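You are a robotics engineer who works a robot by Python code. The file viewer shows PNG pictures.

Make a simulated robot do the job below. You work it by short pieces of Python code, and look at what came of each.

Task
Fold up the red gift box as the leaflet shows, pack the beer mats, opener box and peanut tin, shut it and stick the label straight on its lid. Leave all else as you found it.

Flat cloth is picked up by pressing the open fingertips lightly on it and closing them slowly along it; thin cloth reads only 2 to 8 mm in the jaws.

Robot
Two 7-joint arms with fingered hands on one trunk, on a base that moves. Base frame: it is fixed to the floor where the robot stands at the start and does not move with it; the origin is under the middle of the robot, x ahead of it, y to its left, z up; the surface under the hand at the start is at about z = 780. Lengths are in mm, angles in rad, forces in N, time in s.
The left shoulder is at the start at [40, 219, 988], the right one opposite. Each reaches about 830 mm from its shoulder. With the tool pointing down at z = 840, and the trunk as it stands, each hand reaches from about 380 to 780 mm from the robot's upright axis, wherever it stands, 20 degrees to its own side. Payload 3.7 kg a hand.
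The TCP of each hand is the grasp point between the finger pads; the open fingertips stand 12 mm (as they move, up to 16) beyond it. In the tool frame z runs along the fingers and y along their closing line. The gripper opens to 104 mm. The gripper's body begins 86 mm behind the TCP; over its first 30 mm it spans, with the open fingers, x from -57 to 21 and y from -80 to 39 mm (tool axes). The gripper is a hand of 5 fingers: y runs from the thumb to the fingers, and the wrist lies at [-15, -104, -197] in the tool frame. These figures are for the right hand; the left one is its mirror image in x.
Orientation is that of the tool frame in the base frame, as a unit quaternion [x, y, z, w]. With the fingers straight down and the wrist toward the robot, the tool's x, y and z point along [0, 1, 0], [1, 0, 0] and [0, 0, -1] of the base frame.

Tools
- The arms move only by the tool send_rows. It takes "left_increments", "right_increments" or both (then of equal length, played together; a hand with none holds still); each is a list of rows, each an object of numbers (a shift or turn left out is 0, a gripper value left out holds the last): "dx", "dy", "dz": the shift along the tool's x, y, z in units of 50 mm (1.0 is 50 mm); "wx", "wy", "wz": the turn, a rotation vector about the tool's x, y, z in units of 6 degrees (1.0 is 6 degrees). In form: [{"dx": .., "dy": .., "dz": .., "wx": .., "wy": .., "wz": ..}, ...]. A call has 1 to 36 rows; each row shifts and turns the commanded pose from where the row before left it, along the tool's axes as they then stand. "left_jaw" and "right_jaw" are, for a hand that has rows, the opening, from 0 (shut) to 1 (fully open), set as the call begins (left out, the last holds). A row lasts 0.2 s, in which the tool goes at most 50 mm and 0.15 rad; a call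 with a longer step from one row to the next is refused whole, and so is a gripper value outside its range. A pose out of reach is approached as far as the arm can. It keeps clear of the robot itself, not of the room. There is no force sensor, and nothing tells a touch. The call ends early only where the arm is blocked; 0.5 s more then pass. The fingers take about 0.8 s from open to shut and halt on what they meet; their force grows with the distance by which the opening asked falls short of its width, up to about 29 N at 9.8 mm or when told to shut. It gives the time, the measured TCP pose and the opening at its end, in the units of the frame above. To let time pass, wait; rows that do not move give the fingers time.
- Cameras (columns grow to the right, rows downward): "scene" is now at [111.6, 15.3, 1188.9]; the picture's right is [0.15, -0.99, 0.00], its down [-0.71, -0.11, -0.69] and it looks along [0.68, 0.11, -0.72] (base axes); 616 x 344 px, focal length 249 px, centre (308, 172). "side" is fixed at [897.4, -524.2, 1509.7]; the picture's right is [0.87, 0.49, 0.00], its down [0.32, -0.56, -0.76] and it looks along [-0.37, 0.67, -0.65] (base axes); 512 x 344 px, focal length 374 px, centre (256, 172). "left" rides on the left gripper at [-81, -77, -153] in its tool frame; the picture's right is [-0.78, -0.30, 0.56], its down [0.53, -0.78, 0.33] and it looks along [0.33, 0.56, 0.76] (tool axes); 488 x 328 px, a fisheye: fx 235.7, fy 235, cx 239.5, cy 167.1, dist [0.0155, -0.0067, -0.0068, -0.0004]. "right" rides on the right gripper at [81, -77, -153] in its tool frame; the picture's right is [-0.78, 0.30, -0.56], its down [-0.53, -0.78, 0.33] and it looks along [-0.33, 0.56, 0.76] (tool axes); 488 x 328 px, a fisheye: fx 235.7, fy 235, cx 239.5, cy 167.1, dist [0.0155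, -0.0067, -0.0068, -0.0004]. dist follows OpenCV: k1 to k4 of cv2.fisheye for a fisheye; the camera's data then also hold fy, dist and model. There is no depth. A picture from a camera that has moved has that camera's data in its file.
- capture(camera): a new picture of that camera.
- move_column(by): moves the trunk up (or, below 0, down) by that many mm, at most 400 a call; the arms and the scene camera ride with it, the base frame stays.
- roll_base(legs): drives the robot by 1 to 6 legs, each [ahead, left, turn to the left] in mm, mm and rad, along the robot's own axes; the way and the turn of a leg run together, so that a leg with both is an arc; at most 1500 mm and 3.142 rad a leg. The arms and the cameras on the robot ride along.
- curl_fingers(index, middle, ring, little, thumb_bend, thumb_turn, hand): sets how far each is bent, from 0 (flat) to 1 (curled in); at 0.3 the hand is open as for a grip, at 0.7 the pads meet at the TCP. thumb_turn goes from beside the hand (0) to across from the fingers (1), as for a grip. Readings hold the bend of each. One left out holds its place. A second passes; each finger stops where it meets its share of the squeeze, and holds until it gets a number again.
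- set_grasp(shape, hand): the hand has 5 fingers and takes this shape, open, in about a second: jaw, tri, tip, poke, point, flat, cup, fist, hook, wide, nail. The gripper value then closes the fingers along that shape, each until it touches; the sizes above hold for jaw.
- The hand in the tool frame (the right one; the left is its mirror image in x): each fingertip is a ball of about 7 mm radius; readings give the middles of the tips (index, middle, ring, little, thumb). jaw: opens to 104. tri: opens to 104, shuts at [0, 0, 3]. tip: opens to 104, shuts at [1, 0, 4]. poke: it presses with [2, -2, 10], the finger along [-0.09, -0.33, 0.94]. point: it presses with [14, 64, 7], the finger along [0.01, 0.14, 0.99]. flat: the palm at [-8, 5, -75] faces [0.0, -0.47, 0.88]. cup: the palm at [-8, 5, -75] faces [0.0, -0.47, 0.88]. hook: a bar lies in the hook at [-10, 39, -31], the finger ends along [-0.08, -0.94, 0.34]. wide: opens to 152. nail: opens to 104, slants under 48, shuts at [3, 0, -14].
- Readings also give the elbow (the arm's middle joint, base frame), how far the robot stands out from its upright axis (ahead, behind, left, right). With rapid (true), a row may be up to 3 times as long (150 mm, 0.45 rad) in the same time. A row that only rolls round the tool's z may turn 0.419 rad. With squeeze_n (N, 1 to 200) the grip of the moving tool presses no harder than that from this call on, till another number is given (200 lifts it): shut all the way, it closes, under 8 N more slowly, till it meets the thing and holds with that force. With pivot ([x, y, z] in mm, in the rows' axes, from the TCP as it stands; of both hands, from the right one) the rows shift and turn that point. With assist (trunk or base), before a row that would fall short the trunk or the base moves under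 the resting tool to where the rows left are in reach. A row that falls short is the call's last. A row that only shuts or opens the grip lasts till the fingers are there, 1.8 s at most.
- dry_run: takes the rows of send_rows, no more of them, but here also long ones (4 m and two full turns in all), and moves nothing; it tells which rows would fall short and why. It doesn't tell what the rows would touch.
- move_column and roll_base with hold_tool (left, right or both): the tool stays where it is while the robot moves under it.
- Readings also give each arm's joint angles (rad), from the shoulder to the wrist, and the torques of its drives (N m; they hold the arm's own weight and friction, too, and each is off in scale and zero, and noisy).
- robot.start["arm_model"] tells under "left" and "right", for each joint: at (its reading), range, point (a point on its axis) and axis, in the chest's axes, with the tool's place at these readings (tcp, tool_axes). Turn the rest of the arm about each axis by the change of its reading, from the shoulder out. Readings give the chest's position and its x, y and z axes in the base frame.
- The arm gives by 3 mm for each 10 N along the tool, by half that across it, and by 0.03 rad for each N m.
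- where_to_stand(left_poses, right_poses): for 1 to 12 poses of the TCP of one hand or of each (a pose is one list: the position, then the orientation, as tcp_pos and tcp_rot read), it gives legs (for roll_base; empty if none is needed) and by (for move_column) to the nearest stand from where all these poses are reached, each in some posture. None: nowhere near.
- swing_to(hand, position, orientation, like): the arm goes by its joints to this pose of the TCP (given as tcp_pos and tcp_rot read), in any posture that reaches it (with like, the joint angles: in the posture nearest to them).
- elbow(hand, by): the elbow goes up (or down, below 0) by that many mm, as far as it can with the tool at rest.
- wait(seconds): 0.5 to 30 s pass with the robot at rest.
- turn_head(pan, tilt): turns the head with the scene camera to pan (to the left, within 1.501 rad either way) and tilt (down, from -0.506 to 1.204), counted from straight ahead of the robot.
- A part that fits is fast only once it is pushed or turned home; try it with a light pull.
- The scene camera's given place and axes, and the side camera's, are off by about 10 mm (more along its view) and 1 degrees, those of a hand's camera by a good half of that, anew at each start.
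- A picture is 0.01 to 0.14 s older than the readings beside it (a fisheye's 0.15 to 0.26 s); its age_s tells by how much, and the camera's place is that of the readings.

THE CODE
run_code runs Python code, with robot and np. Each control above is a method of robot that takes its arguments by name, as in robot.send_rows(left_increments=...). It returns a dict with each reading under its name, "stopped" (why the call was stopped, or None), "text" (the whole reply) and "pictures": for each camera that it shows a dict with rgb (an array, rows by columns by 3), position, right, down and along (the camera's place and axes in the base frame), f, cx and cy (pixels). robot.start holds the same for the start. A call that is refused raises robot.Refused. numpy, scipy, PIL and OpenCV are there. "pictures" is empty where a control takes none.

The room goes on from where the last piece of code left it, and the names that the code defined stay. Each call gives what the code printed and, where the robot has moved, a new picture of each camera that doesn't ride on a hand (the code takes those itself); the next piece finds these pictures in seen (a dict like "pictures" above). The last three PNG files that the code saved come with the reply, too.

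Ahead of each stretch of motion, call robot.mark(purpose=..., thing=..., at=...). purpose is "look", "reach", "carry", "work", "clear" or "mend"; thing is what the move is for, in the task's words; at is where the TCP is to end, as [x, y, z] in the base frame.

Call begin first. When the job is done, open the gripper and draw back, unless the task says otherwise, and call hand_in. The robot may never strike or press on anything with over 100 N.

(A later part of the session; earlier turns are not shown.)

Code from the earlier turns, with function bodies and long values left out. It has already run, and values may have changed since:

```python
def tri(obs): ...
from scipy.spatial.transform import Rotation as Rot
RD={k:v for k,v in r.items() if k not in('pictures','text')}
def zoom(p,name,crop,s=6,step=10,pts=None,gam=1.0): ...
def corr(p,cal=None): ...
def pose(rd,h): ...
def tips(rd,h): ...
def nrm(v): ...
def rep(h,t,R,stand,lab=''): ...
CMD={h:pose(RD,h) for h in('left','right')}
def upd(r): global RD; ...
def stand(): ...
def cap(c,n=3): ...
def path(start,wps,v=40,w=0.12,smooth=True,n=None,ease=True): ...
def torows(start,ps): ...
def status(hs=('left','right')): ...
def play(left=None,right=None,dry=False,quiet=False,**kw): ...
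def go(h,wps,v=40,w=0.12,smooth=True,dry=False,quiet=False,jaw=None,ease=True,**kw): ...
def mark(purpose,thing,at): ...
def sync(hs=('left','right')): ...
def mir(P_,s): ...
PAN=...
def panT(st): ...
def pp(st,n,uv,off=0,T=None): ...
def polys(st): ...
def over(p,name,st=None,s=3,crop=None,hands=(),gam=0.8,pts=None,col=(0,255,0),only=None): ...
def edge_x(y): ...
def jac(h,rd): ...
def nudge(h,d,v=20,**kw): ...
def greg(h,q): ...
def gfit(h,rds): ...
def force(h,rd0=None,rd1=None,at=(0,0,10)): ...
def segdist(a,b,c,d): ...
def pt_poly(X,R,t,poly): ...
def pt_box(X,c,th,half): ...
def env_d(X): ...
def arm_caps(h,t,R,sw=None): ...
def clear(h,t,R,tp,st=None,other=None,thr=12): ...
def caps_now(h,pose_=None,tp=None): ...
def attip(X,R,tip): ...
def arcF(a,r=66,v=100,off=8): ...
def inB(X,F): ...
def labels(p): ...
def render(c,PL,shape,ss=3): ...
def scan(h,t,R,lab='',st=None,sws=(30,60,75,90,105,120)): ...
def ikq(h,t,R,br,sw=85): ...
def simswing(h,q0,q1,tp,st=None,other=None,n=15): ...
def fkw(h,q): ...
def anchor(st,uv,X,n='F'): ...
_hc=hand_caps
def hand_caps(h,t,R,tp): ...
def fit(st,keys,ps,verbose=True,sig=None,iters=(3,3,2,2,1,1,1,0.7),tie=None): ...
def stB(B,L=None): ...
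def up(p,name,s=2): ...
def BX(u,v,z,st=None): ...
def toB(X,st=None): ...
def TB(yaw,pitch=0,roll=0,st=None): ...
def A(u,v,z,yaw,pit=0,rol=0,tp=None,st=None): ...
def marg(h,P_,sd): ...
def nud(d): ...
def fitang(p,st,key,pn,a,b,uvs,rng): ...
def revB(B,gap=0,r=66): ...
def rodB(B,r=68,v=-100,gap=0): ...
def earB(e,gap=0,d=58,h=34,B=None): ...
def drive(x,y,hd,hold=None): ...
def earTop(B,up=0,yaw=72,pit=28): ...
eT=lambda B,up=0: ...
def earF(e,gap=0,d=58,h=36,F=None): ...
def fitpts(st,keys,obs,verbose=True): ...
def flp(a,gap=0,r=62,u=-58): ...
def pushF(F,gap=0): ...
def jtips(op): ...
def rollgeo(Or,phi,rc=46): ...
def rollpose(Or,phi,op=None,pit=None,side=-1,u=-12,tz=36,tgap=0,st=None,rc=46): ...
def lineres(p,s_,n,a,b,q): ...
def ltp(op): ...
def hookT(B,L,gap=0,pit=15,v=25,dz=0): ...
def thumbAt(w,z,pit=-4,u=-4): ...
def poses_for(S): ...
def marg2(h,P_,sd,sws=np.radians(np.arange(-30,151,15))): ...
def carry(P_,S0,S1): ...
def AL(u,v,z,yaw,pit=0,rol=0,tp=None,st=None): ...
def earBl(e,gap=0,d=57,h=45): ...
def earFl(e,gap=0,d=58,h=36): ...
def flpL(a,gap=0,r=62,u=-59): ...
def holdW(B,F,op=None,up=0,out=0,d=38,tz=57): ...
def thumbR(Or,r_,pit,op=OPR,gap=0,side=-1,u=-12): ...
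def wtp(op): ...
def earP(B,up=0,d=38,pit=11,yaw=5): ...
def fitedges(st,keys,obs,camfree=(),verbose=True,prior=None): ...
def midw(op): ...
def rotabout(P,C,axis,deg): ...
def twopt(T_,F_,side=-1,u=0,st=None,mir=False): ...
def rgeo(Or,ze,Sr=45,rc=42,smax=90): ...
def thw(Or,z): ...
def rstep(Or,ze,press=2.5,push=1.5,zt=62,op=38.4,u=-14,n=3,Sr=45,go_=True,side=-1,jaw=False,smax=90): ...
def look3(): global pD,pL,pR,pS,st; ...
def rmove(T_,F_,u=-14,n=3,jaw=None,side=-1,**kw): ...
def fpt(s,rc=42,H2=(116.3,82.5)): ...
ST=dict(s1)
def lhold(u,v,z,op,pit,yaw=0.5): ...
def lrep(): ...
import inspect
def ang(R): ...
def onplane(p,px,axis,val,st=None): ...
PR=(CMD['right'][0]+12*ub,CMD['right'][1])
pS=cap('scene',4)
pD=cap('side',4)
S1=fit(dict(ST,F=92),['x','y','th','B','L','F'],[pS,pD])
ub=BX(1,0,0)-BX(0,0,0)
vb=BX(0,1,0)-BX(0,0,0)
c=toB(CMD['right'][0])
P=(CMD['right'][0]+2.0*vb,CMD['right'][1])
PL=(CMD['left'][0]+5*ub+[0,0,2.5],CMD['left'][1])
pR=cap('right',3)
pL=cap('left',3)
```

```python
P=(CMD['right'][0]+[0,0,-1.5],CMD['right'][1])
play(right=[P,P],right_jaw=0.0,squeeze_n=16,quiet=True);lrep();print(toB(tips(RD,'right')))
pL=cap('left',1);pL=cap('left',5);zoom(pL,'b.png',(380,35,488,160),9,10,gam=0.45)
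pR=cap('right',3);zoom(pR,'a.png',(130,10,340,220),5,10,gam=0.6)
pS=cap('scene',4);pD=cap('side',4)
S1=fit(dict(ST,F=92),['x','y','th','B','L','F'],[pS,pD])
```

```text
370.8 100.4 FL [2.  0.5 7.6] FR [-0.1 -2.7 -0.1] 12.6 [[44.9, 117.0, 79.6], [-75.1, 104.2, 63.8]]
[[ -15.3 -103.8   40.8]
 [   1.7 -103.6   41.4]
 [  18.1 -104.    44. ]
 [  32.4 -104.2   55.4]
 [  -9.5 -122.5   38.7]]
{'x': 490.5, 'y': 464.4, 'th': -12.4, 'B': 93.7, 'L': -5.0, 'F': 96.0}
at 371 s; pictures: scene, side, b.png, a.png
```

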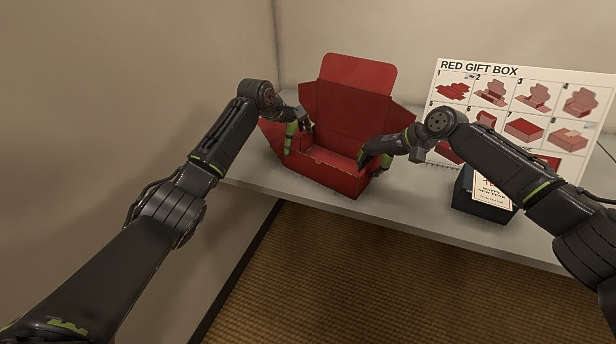

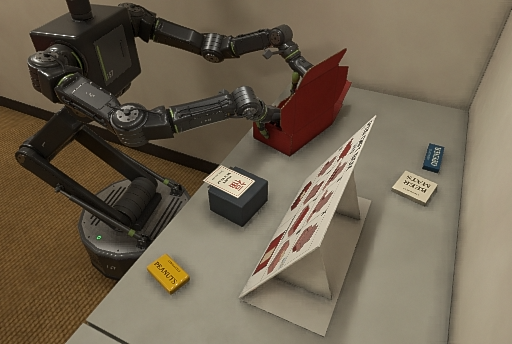

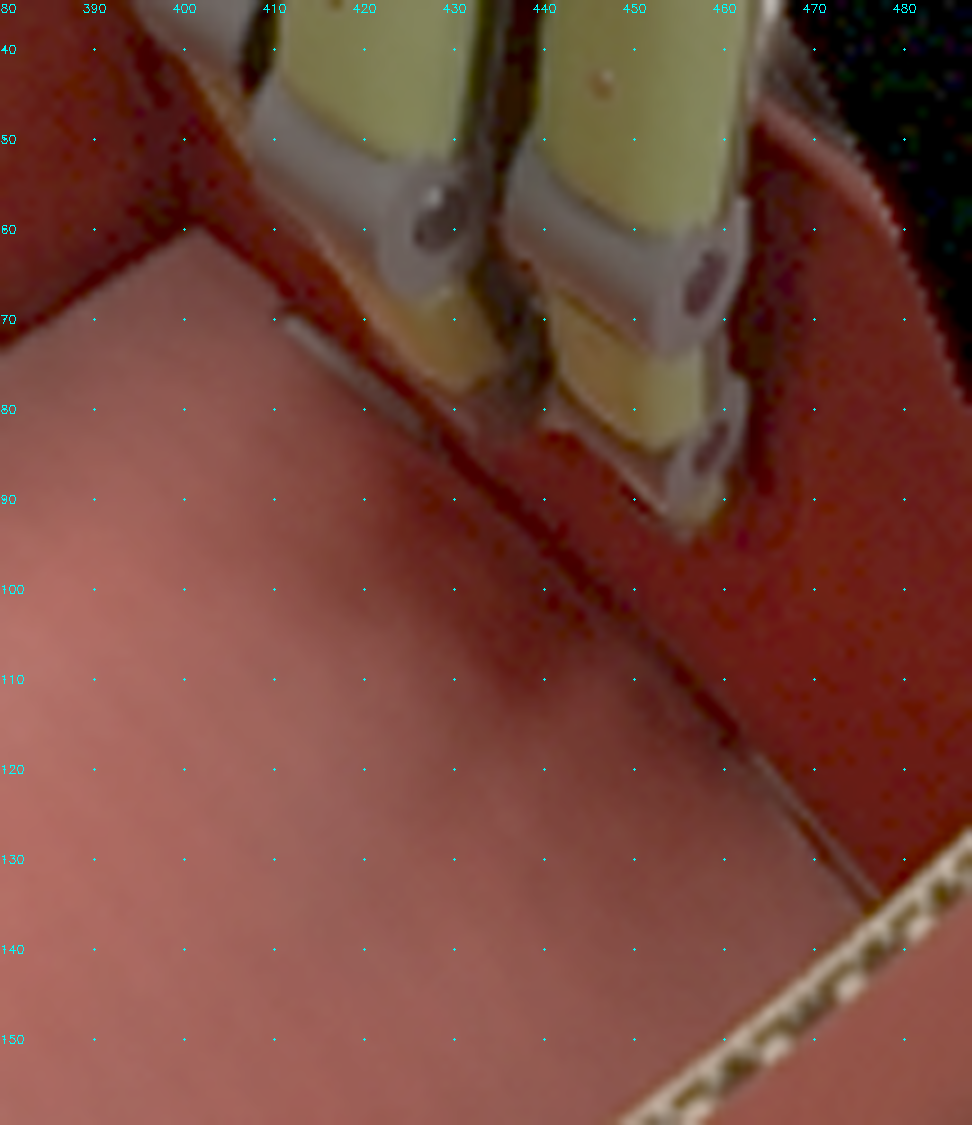

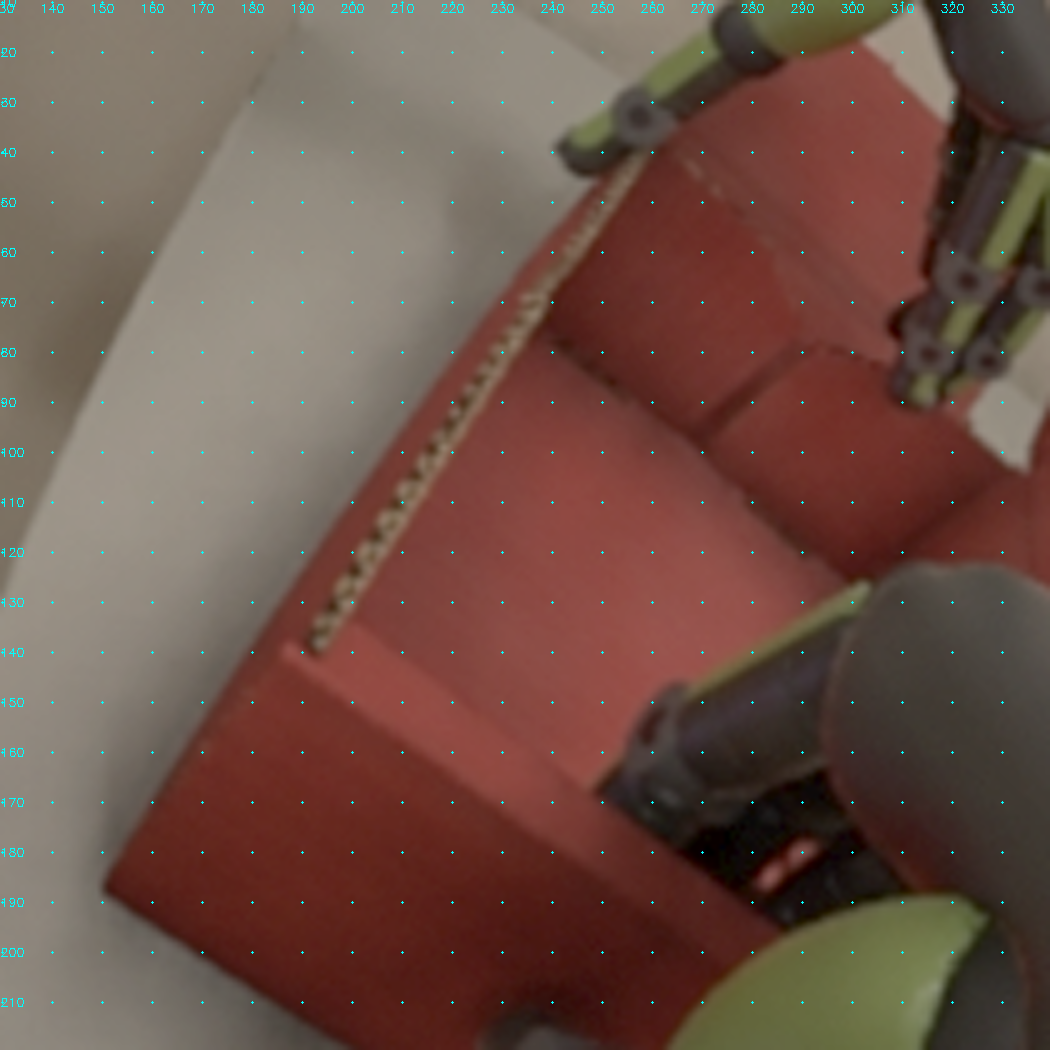

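```python
ST.update(x=S1['x']-0.5,y=S1['y'],th=S1['th'],F=93,B=91.5,Sr=62,Ir=118)
tb=toB(tips(RD,'right'));dv=(tb[[0,1],1].mean()+tb[4,1])/2+117.6;print(dv)
ub=BX(1,0,0)-BX(0,0,0);vb=BX(0,1,0)-BX(0,0,0)
ST['x']+=dv*vb[0];ST['y']+=dv*vb[1];print(toB(tips(RD,'right')))
oth=caps_now('right',pose(RD,'right'))
def minclr(h,P,tp,st,other,skip=()):
    T=panT(st);m=(99,None)
    for a,b,r_,n in hand_caps(h,*P,tp):
        X=np.linspace(a,b,7)
        for k in PAN:
            if (n,k) in skip or n in skip: continue
            d=pt_poly(X,*T[k],PAN[k][3]).min()-1.5-r_
            if d<m[0]: m=(d,(n,k))
        for c,d_,r2,n2 in other:
            d=segdist(a,b,c,d_)-r_-r2
            if d<m[0]: m=(d,(n,'o.'+n2))
    return m
out=[]
for uu in (-62,):
  for yaw in (-75,-60,-45,-30,-15):
    for pit in (10,20,30):
      for rol in (10,20,30,40):
        R=TB(yaw,pit,rol);P=attip(BX(uu,-115,85),R,ltp(0)[0]);m=minclr('left',P,ltp(0),ST,oth,skip=('f0',))
        out.append((round(m[0],1),yaw,pit,rol,m[1]))
for o in sorted(out,key=lambda a:-a[0])[:14]: print(o)
```

```text
-0.7249999999999943
[[ -15.8 -108.5   40.8]
 [   1.1 -107.8   41.3]
 [  17.6 -107.6   44. ]
 [  31.8 -107.3   55.4]
 [  -9.4 -127.1   38.6]]
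(np.float64(2.1), -60, 30, 40, ('f3', 'o.palm'))
(np.float64(2.0), -45, 10, 40, ('ft', 'F'))
(np.float64(1.6), -15, 10, 40, ('ft', 'F'))
(np.float64(1.3), -30, 10, 40, ('ft', 'F'))
(np.float64(1.0), -45, 10, 30, ('f2', 'o.palm'))
(np.float64(0.8), -45, 20, 40, ('ft', 'F'))
(np.float64(0.5), -15, 10, 30, ('ft', 'F'))
(np.float64(0.4), -45, 30, 40, ('ft', 'F'))
(np.float64(0.3), -60, 20, 40, ('f3', 'o.palm'))
(np.float64(0.3), -30, 10, 30, ('ft', 'F'))
(np.float64(-0.3), -45, 20, 30, ('ft', 'F'))
(np.float64(-0.5), -30, 20, 40, ('ft', 'F'))
(np.float64(-0.5), -15, 20, 40, ('ft', 'F'))
(np.float64(-0.8), -45, 30, 30, ('ft', 'F'))
at 371 s; pictures: none, as the robot has not moved
```

```python
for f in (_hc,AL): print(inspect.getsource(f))
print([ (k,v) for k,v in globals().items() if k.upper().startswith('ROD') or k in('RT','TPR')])
out=[]
for op in (30,60,90):
  for yaw in (-90,-70,-50,-30,-10):
    for pit in (-10,0,10,20):
      for rol in (15,25,35):
        R=TB(yaw,pit,rol);P=attip(BX(-62,-115,85),R,ltp(op)[0]);m=minclr('left',P,ltp(op),ST,oth,skip=('f0',))
        out.append((round(m[0],1),op,yaw,pit,rol,m[1]))
for o in sorted(out,key=lambda a:-a[0])[:14]: print(o)
```

```text
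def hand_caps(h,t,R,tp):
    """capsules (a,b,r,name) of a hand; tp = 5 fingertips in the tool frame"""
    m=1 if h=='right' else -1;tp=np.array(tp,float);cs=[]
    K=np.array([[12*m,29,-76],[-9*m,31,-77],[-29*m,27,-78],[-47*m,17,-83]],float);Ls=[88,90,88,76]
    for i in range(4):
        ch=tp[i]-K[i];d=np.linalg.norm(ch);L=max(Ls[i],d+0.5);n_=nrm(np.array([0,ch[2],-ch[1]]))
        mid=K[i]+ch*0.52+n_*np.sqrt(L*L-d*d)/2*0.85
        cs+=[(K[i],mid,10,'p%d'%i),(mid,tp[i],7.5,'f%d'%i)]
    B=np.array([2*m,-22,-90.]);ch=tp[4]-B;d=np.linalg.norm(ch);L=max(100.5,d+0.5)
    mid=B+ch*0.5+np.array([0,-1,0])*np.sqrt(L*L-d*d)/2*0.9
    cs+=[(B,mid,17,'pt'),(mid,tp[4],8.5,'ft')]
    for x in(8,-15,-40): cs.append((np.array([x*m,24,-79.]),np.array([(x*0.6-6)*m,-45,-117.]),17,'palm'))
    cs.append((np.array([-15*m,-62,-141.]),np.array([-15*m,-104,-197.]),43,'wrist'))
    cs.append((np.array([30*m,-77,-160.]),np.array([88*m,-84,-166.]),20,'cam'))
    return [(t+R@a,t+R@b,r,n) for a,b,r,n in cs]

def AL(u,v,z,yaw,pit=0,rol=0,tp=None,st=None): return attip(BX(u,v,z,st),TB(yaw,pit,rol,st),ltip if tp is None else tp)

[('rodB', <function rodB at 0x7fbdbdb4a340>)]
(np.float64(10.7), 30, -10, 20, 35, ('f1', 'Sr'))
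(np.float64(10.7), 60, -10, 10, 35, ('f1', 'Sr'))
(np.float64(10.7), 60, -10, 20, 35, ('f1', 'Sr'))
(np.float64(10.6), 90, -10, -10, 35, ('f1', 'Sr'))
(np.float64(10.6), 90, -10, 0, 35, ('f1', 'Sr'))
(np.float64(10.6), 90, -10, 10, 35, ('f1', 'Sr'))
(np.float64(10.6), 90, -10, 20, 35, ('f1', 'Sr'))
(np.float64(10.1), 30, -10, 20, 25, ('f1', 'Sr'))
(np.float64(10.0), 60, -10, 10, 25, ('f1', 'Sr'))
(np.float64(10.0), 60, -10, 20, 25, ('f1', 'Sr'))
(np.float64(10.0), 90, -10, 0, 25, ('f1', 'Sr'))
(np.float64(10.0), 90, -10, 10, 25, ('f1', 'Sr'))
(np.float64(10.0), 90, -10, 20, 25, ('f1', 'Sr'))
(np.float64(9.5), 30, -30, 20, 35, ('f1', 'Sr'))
at 371 s; pictures: none, as the robot has not moved
```

```python
out=[]
for op in (45,60):
  for yaw in (-30,-15,0):
    for pit in (0,5,12):
      for rol in (-10,0,8):
        R=TB(yaw,pit,rol);P=attip(BX(-60,-115,85),R,ltp(op)[0]);m=minclr('left',P,ltp(op),ST,oth,skip=('f0',))
        out.append((round(m[0],1),op,yaw,pit,rol,m[1]))
for o in sorted(out,key=lambda a:-a[0])[:24]: print(o)
R=TB(-15,8,4);Pp=attip(BX(-60,-115,85),R,ltp(55)[0]);print(clear('left',*Pp,ltp(55),ST,oth));rep('left',*Pp,stand())
print(np.round(toB(Pp[0]+(R@ltp(55).T).T)))
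```

```text
(np.float64(8.2), 60, -15, 12, 8, ('p1', 'o.palm'))
(np.float64(7.4), 60, 0, 12, 8, ('f1', 'F'))
(np.float64(7.2), 60, -15, 12, 0, ('p1', 'o.palm'))
(np.float64(7.1), 60, -15, 12, -10, ('f1', 'Sr'))
(np.float64(6.7), 45, 0, 12, 8, ('p1', 'o.palm'))
(np.float64(6.1), 45, 0, 12, 0, ('f1', 'F'))
(np.float64(6.0), 60, 0, 12, 0, ('f1', 'F'))
(np.float64(5.9), 60, 0, 5, 0, ('f1', 'F'))
(np.float64(5.7), 60, 0, 5, 8, ('p1', 'o.palm'))
(np.float64(5.1), 60, -30, 12, 8, ('p2', 'o.palm'))
(np.float64(4.7), 45, 0, 12, -10, ('f1', 'F'))
(np.float64(4.6), 60, 0, 5, -10, ('f1', 'F'))
(np.float64(4.6), 60, 0, 12, -10, ('f1', 'F'))
(np.float64(4.2), 45, -15, 12, 8, ('p1', 'o.palm'))
(np.float64(3.8), 60, 0, 0, -10, ('p0', 'o.palm'))
(np.float64(3.5), 45, -15, 12, -10, ('p1', 'o.palm'))
(np.float64(3.4), 60, -30, 12, 0, ('p1', 'o.palm'))
(np.float64(3.3), 45, 0, 5, -10, ('p0', 'o.palm'))
(np.float64(3.2), 45, -15, 12, 0, ('p1', 'o.palm'))
(np.float64(3.2), 60, -15, 5, 8, ('p1', 'o.palm'))
(np.float64(3.2), 60, 0, 0, 0, ('p1', 'o.palm'))
(np.float64(2.8), 45, 0, 5, 0, ('p1', 'o.palm'))
(np.float64(2.5), 60, -15, 5, -10, ('p1', 'o.palm'))
(np.float64(2.2), 60, -15, 5, 0, ('p1', 'o.palm'))
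f0/Sr:-4 f0/Ir:-4 f0/Or:1 f0/eFr:2 p1/o.palm:3 f1/o.palm:6 p1/o.p0:6
           l wristloc [468.  99.   3.] d=446  sw -15..150 best 75 m=0.87 q=[ 1.4  0.5 -1.3  1.6  1.  -1.1  0.4] wallgap 192..457
[[ -60. -115.   85.]
 [ -56.  -99.   86.]
 [ -51.  -83.   91.]
 [ -50.  -69.  108.]
 [-125.  -91.   77.]]
at 371 s; pictures: none, as the robot has not moved
```

```python
Rp_=TB(-12,14,4);tpi=ltp(60)[0]
def ridgeL(z,w=114,u=-61): return attip(BX(u,-w,z),Rp_,tpi)
mark('clear','red gift box: left end',CMD['left'][0]+[0,0,50]-12*ub)
P1=(CMD['left'][0]+[0,0,14]-4*ub,CMD['left'][1]);P2=(CMD['left'][0]+[0,0,50]-15*ub-20*vb,CMD['left'][1])
play(left=path(CMD['left'],[P1,P2],n=5),left_jaw=128/152,quiet=True);lrep()
upd(robot.set_grasp(shape='jaw',hand='left'))
P3=ridgeL(135,50,-70);P4=ridgeL(102)
mark('reach','red gift box: ridge of right side wall',P4[0])
print(clear('left',*P3,ltp(60),ST,oth));print(clear('left',*P4,ltp(60),ST,oth))
go('left',[P3,P4],v=40,jaw=60/104);lrep();print(toB(tips(RD,'left')))
pR=cap('right',3);over(pR,'a.png',ST,s=4,crop=(100,20,360,260),gam=0.6,only=['F','Or','Sr'],pts=[tips(RD,'left')[0],BX(-61,-114,88)])
pL=cap('left',3);over(pL,'b.png',ST,s=3,crop=(60,0,460,328),gam=0.6,only=['F','Or','Sr','B'],pts=[tips(RD,'left')[0],BX(-61,-114,88)])
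```

```text
372.3 127.8 FL [-0.4  0.1 -0. ] FR [0.1 0.  1. ] 10.2 [[25.4, 92.4, 124.9], [-114.8, 75.0, 113.1]]

f1/o.palm:15 p1/o.palm:16 f1/o.p0:17 f0/o.palm:19 f2/o.palm:20 f2/o.p0:20 p0/o.palm:20
left [373.9 387.6 879.8] err [-0.9  0.6  1.1] [0.1 0.2 0.2] w 59.8 elbow [51.8, 588.6, 871.3] q [0.93, 0.257, -0.66, 1.752, 0.644, -1.407, 0.176] tau [13.67, 0.25, 4.2, 4.1, -0.24, 0.88, -0.02]
t 375.2 wallgap 266 chest [-166.2, 241.4, 1043.6]
375.2 59.8 FL [ 0.9 -0.3 -0.7] FR [-0.6  0.6  1.1] 10.1 [[-58.9, -97.1, 104.0], [-131.2, -92.4, 86.6]]
[[ -62.1 -113.4  102.5]
 [ -58.9  -97.1  104. ]
 [ -55.5  -79.9  109.2]
 [ -53.5  -67.   121.6]
 [-131.2  -92.4   86.6]]
at 375 s; pictures: scene, side, a.png, b.png
```

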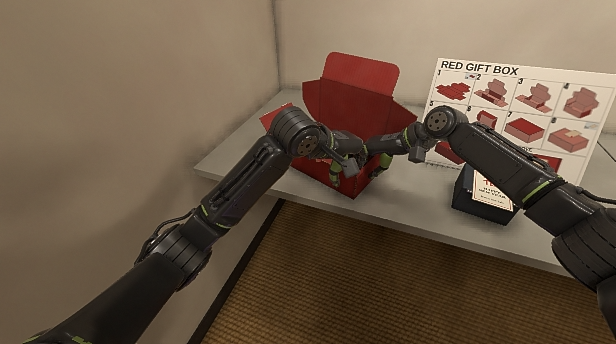

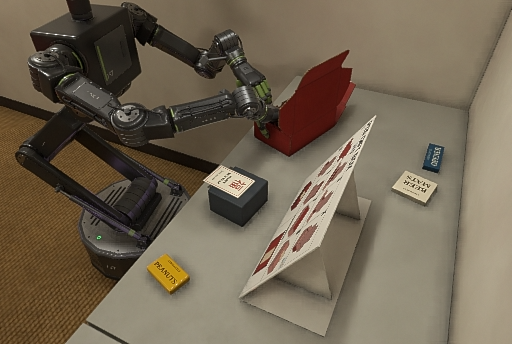

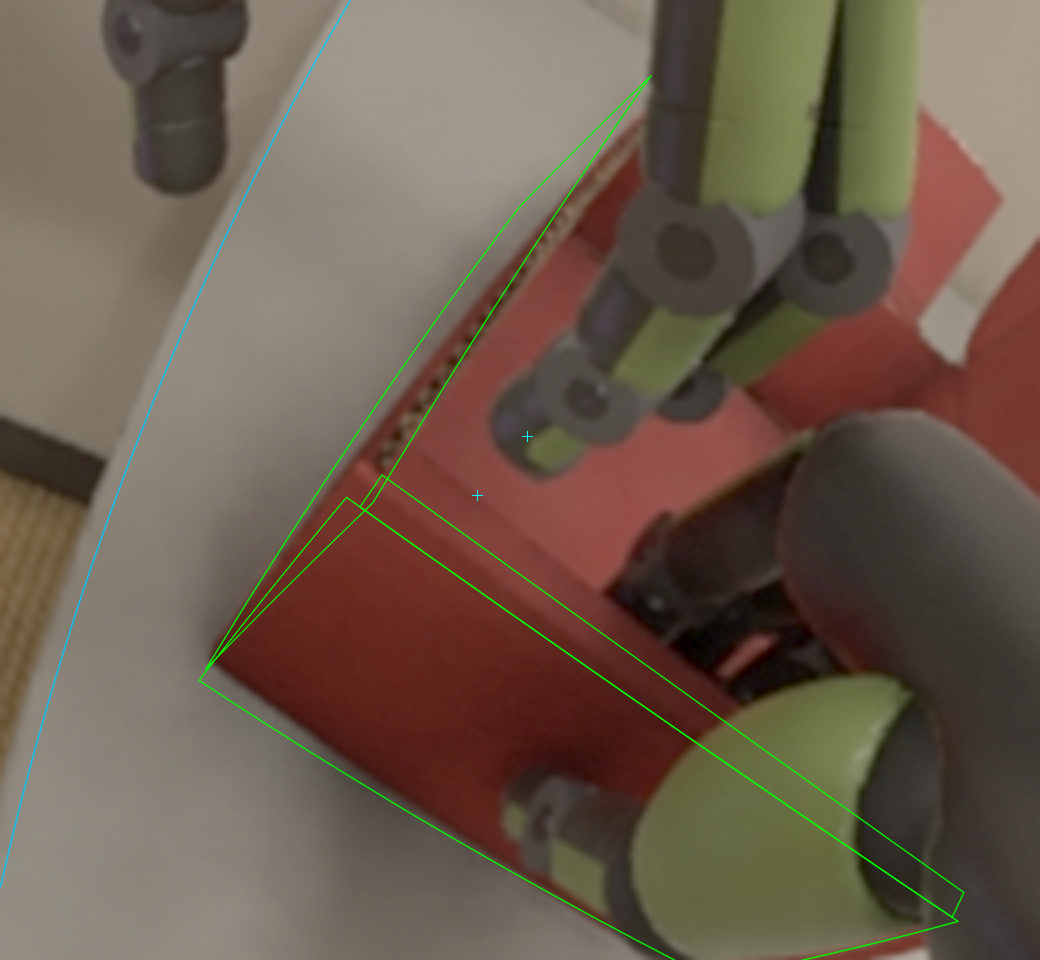

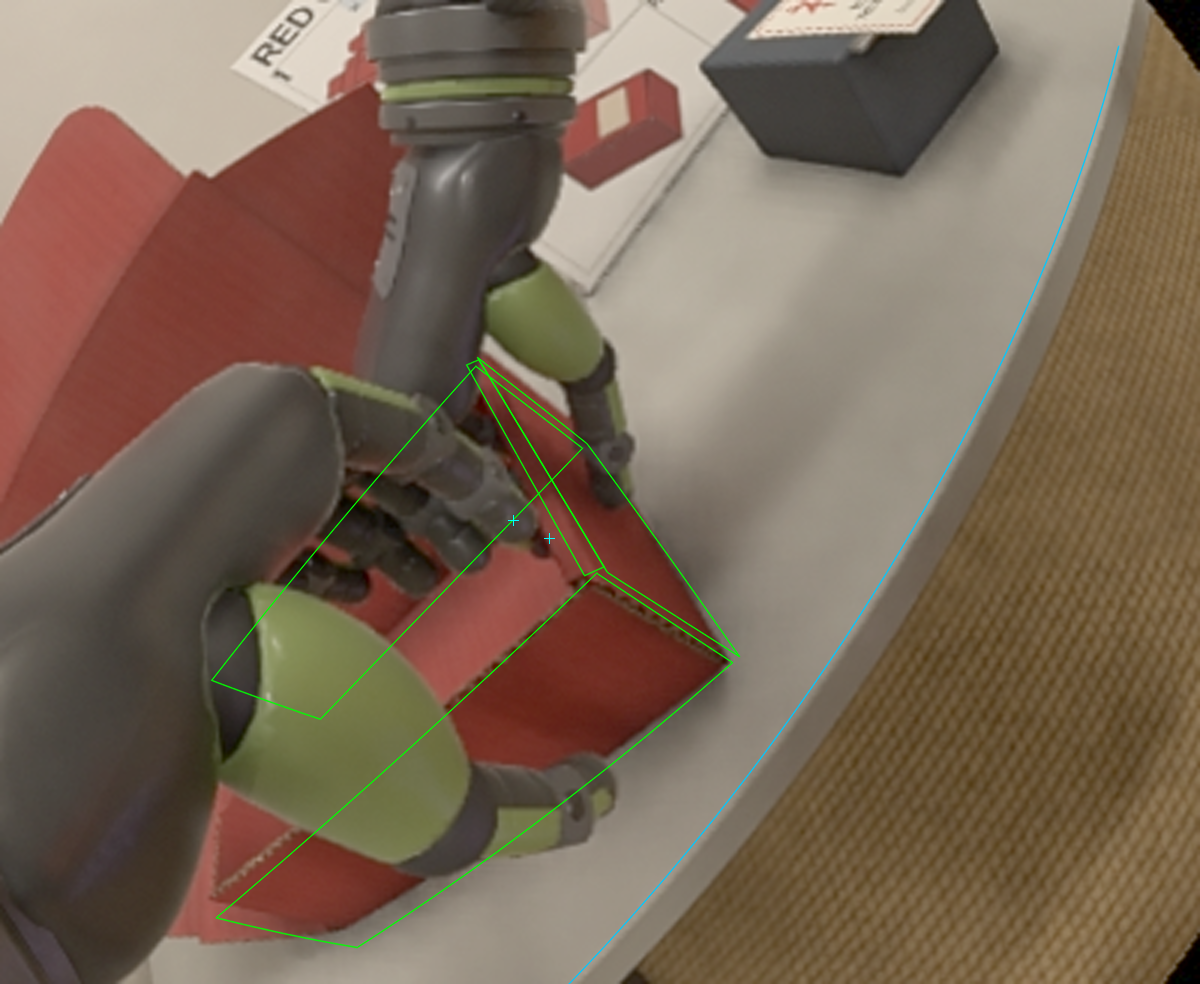

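```python
zoom(pR,'a.png',(170,100,270,190),10,5,gam=0.6)
zoom(pL,'b.png',(205,110,285,215),10,5,gam=0.55)
pS=cap('scene',4);pD=cap('side',4)
S1=fit(dict(ST),['x','y','th','B','L','roll','pitch','z'],[pS,pD])
```

```text
{'x': 499.0, 'y': 463.7, 'th': -15.2, 'B': 92.1, 'L': -2.6, 'roll': -0.2, 'pitch': 0.5, 'z': 778.9}
at 375 s; pictures: a.png, b.png
```

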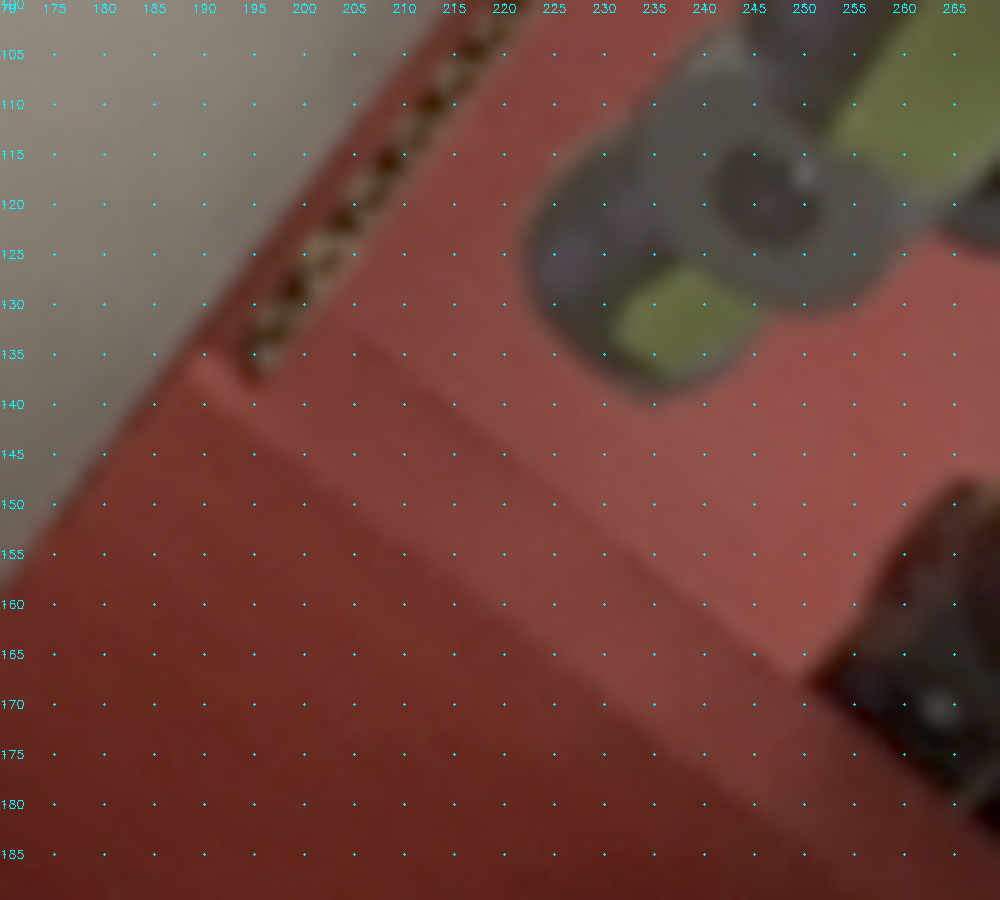

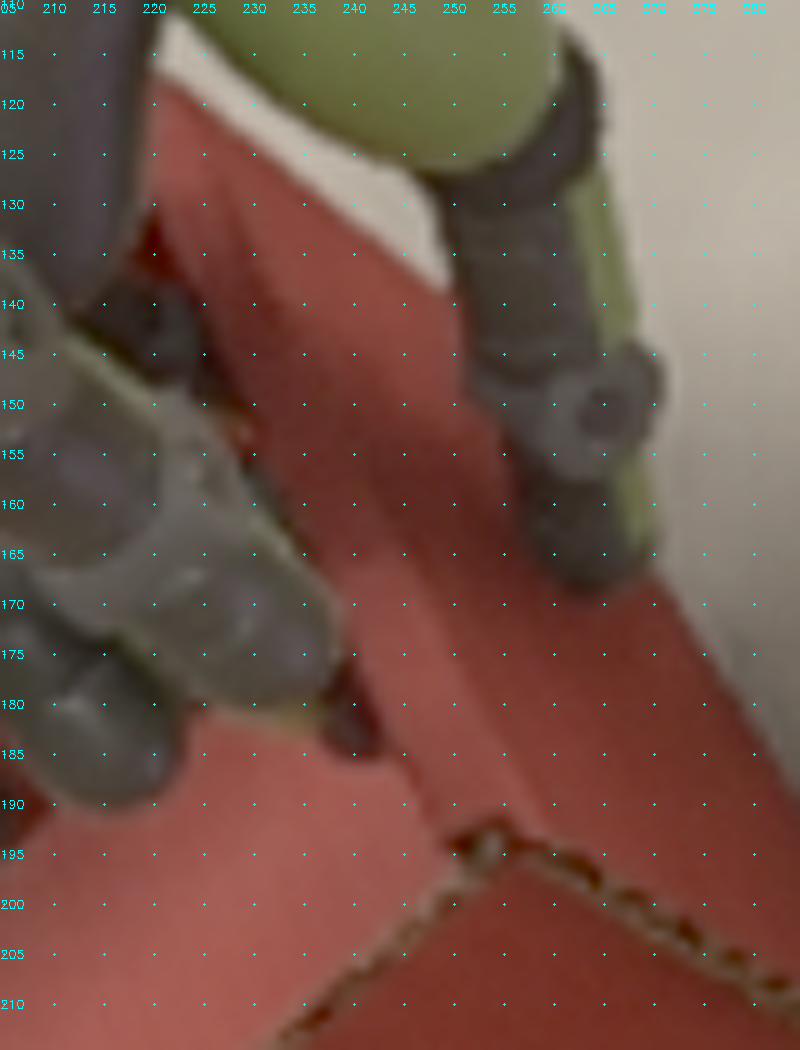

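```python
S1=fit(dict(ST,x=498,th=-15),['x','y','th','B','L'],[pS,pD])
for nm,a,b in (('O top outer',(188.5,136.5),(259,192.5)),('ridge inner',(203,132.3),(248,191.5)),('bottom',(152.5,184.5),(303.3,220.7)),('tip',(234,126.5),(229.5,172))):
    X=tri([(corr(pR),*a),(corr(pL),*b)]);X=X[0] if isinstance(X,tuple) else X
    print(nm,toB(X,S1))
print(toB(tips(RD,'left'),S1)[0],toB(tips(RD,'right'),S1))
```

```text
{'x': 499.0, 'y': 463.3, 'th': -15.2, 'B': 94.0, 'L': -5.1}
O top outer [ -81.5 -123.2   80.5]
ridge inner [ -76.  -116.5   84.3]
bottom [ -80.2 -121.5    1.5]
tip [ -65.7 -118.3  104.5]
[ -65.6 -118.2  102.5] [[ -18.  -109.8   42.2]
 [  -1.  -109.4   41.6]
 [  14.1 -108.3   45.1]
 [  30.5 -109.2   55.7]
 [ -10.7 -129.6   40.1]]
at 375 s; pictures: none, as the robot has not moved
```

```python
ST.update(x=S1['x'],y=S1['y'],th=S1['th'],B=92,L=-4)
ub=BX(1,0,0)-BX(0,0,0);vb=BX(0,1,0)-BX(0,0,0)
d=-3*ub-1.5*vb;ST['x']+=d[0];ST['y']+=d[1]
Rp_=CMD['left'][1]
mark('work','red gift box: press ridge of right side wall',ridgeL(86,115,-60)[0])
play(right=[CMD['right']],right_jaw=0.0,squeeze_n=9,quiet=True)
go('left',[ridgeL(92,115.5,-60),ridgeL(80,115.5,-60)],v=6,quiet=True);print(toB(tips(RD,'left'))[0],force('left'),force('right'),RD['left_fingertips'][0])
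go('left',[ridgeL(73,115.5,-60)],v=4,quiet=True);print(toB(tips(RD,'left'))[0],force('left'),force('right'),RD['left_fingertips'][0])
pR2=cap('right',3);pL2=cap('left',3)
zoom(pR2,'a.png',(170,100,270,190),10,5,gam=0.6)
zoom(pL2,'b.png',(205,110,295,215),10,5,gam=0.55)
```

```text
[ -58.6 -115.2   86.8] [-0.8  0.6  8.8] [1.6 0.3 1.3] [-4.8, 38.0, 4.6]
[ -59.7 -117.6   87.9] [-2.2  1.3 17.3] [ 2.2 -1.1  0.3] [-6.5, 36.9, 2.4]
at 379 s; pictures: scene, side, a.png, b.png
```

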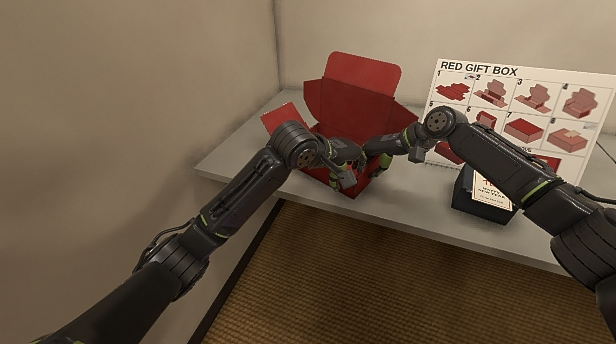

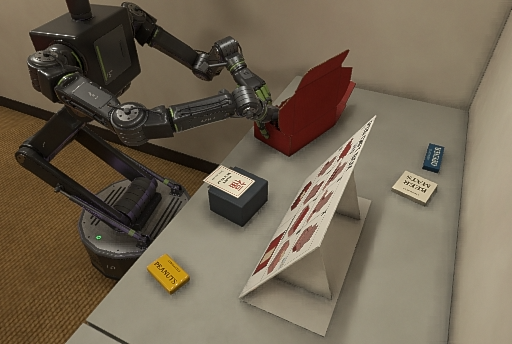

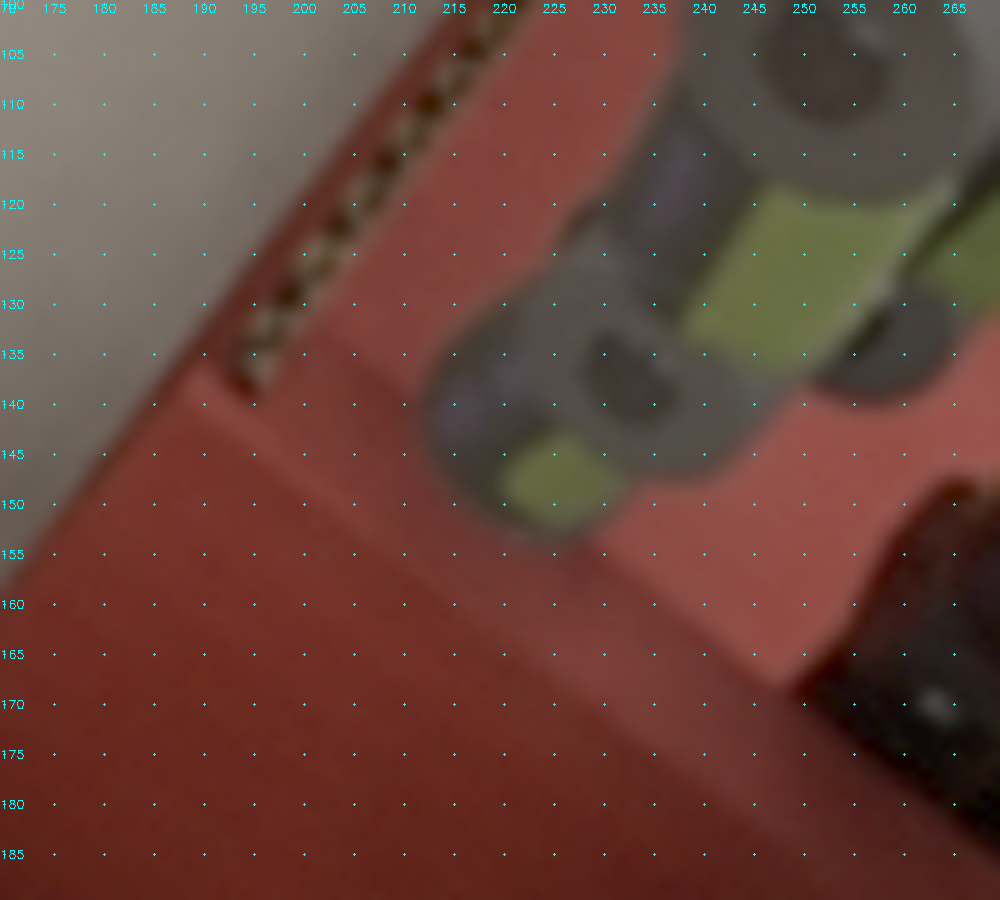

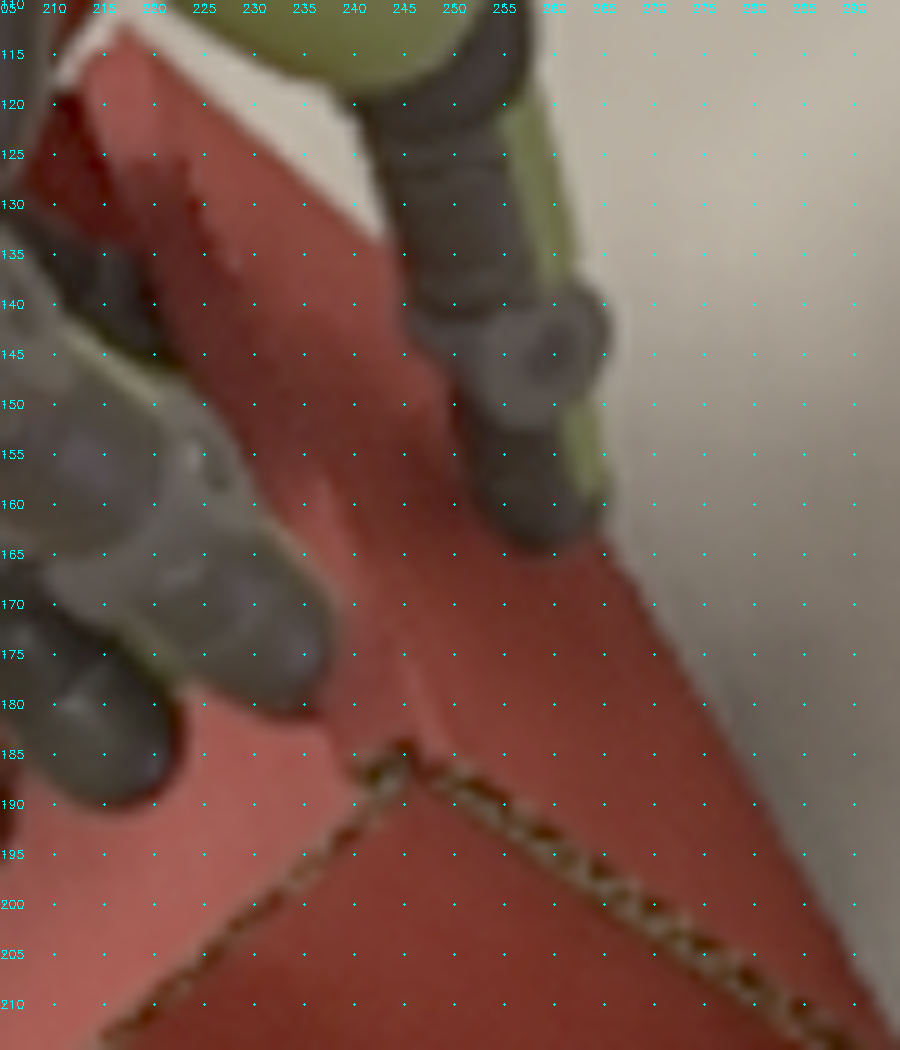

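```python
for z,w in ((66,113.5),(59,112.5)):
    go('left',[ridgeL(z,w,-60)],v=4,quiet=True);t_=toB(tips(RD,'left'))[0];f_=force('left');print(t_,f_,force('right'),RD['left_fingertips'][0],toB(tips(RD,'right'))[[1,4]].tolist())
    if t_[2]<80 or f_[2]>40: break
pR3=cap('right',3);pL3=cap('left',3)
zoom(pR3,'a.png',(170,100,270,190),10,5,gam=0.6)
zoom(pL3,'b.png',(205,110,295,215),10,5,gam=0.55)
```

```text
[ -57.4 -116.4   85. ] [-3.1 -0.5 21.7] [ 2.9 -0.1 -0.9] [-5.9, 38.9, 3.8] [[0.1, -107.4, 42.8], [-8.4, -127.7, 40.0]]
[ -56.2 -114.2   86.4] [-4.3 -1.1 29.3] [ 4.4  0.9 -1.9] [-6.3, 41.0, 2.7] [[-0.1, -107.3, 42.8], [-8.6, -127.6, 40.0]]
at 381 s; pictures: scene, side, a.png, b.png
```

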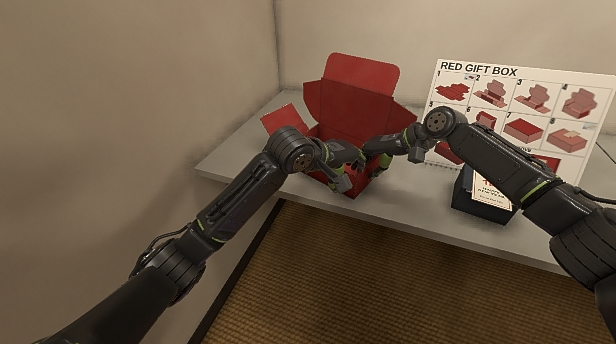

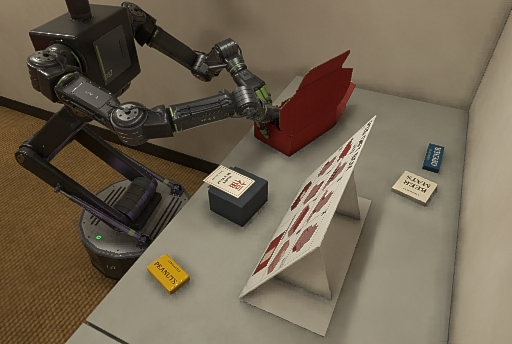

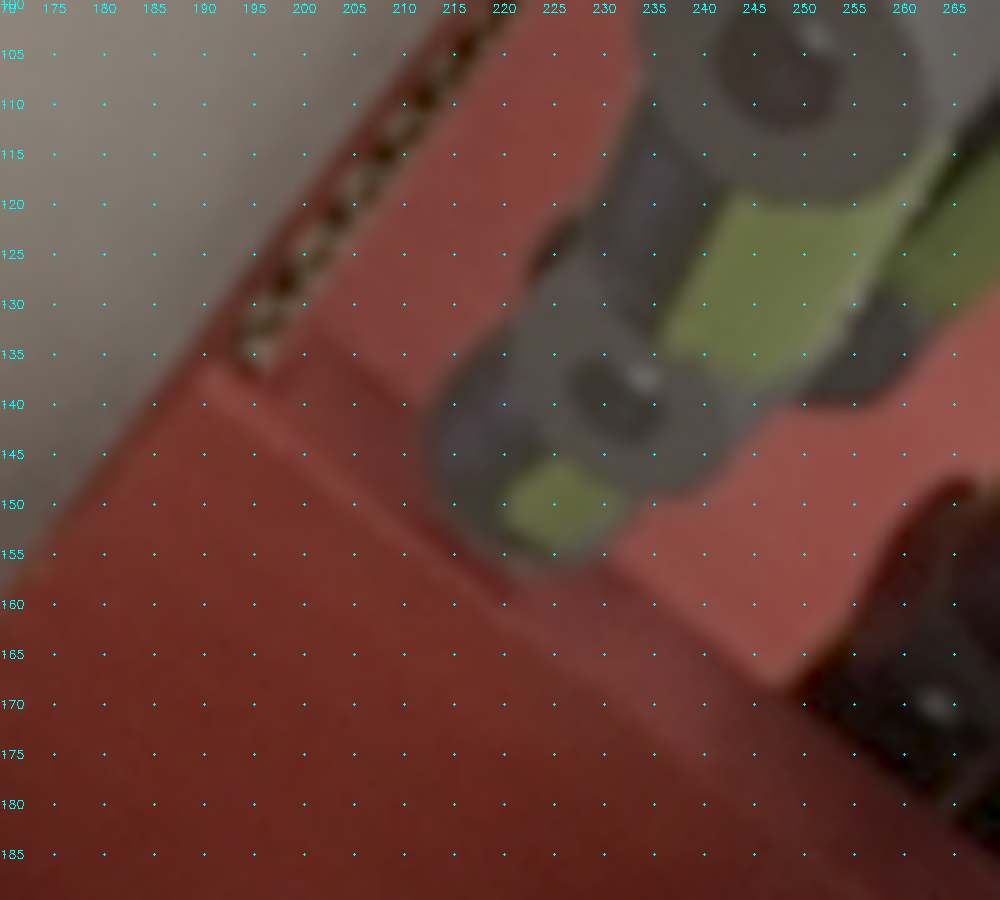

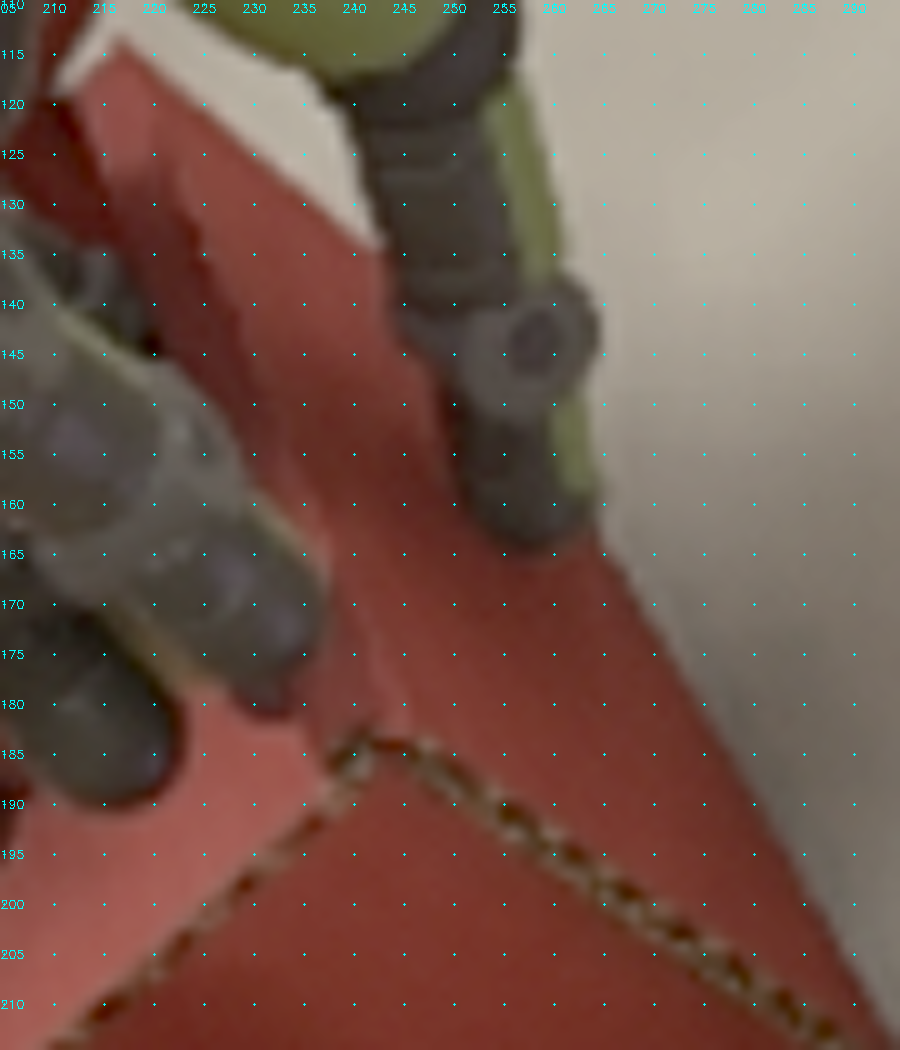

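```python
for nm,a,b in (('O top outer',(189.3,135.3),(246,183.5)),('ridge inner',(201.3,132.3),(235,183.3)),('tip',(224,144),(228.5,168))):
    X=tri([(corr(pR3),*a),(corr(pL3),*b)]);X=X[0] if isinstance(X,tuple) else X
    print(nm,toB(X))
def prof(p,a,b,n=25):
    g=p['rgb'].astype(float);from scipy.ndimage import map_coordinates
    a=np.array(a,float);b=np.array(b,float);t=np.array([0.81,0.585]);o=[]
    for s in np.linspace(0,1,n):
        q=a+(b-a)*s;o.append(np.mean([map_coordinates(g[...,0],[[q[1]+k*t[1]],[q[0]+k*t[0]]],order=1)[0] for k in np.linspace(-3,3,7)]))
    return np.round(o).astype(int)
for p in (pR,pR2,pR3): print(prof(p,(233,181),(247,161.6)))
zoom(pL3,'a.png',(150,130,300,290),6,10,gam=0.5)
```

```text
O top outer [ -78.9 -120.1   79.3]
ridge inner [ -74.  -113.7   82.2]
tip [ -59.5 -115.4   87.6]
[ 52  52  52  51  51  51  53  58  64  69  71  72  72  72  72  72  72  71
  70  71  78  90  98 101 101]
[ 50  50  50  50  50  52  56  61  64  65  65  64  63  62  61  60  58  59
  65  78  91  97 100 100  99]
[50 50 49 49 49 50 51 55 59 61 60 59 57 56 55 52 50 51 60 77 90 95 95 95
 96]
at 381 s; pictures: a.png
```

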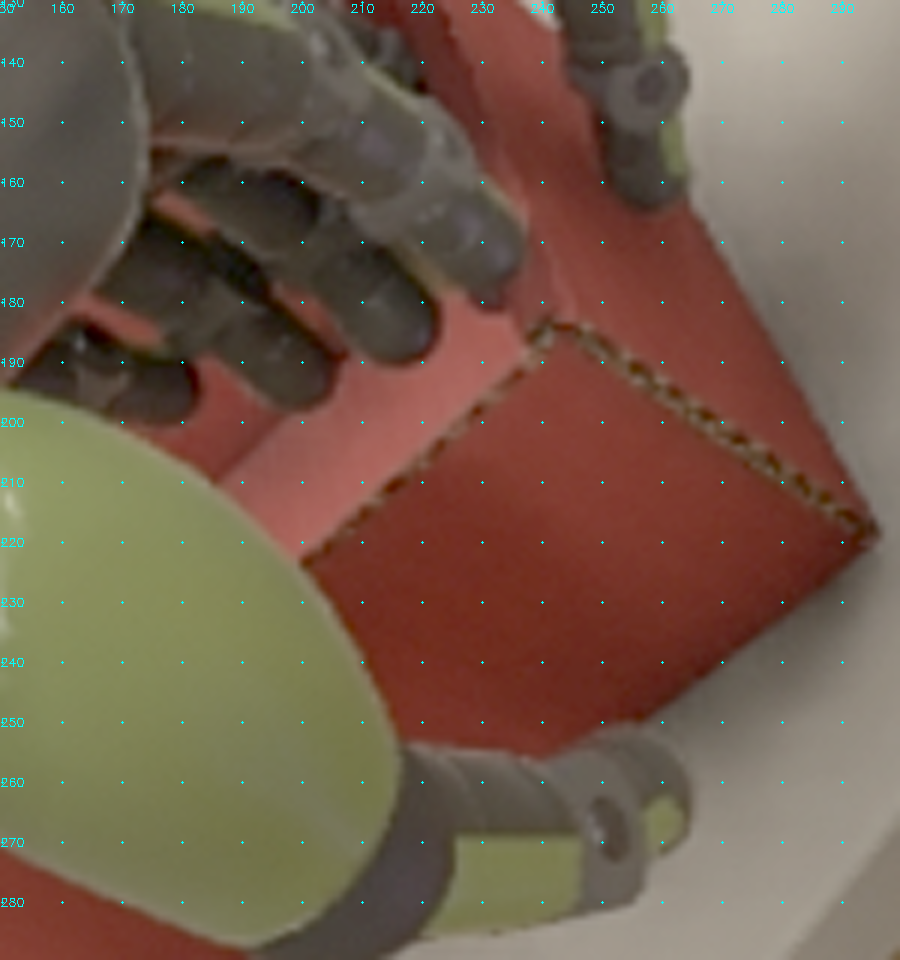

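```python
play(right=[CMD['right']]*2,right_jaw=0.0,squeeze_n=3.5,quiet=True);print(toB(tips(RD,'left'))[0],force('left'),force('right'),RD['right_width'])
p1=cap('right',3);print(prof(p1,(233,181),(247,161.6)))
Rp_=Rp_@Rot.from_euler('x',np.radians(3)).as_matrix()
print(ang(CMD['left'][1]),ang(Rp_),ang(pose(RD,'left')[1]))
```

```text
[ -59.4 -115.4   86.7] [-3.1 -1.4 30.1] [ 3.2  1.  -1.6] 8.9
[51 51 51 50 50 51 52 57 61 62 61 60 59 58 56 54 54 57 72 88 96 98 98 97
 98]
[-10.3  14.    4. ] [-10.  11.   4.] [-10.5  18.1   3.7]
at 382 s; pictures: scene, side
```

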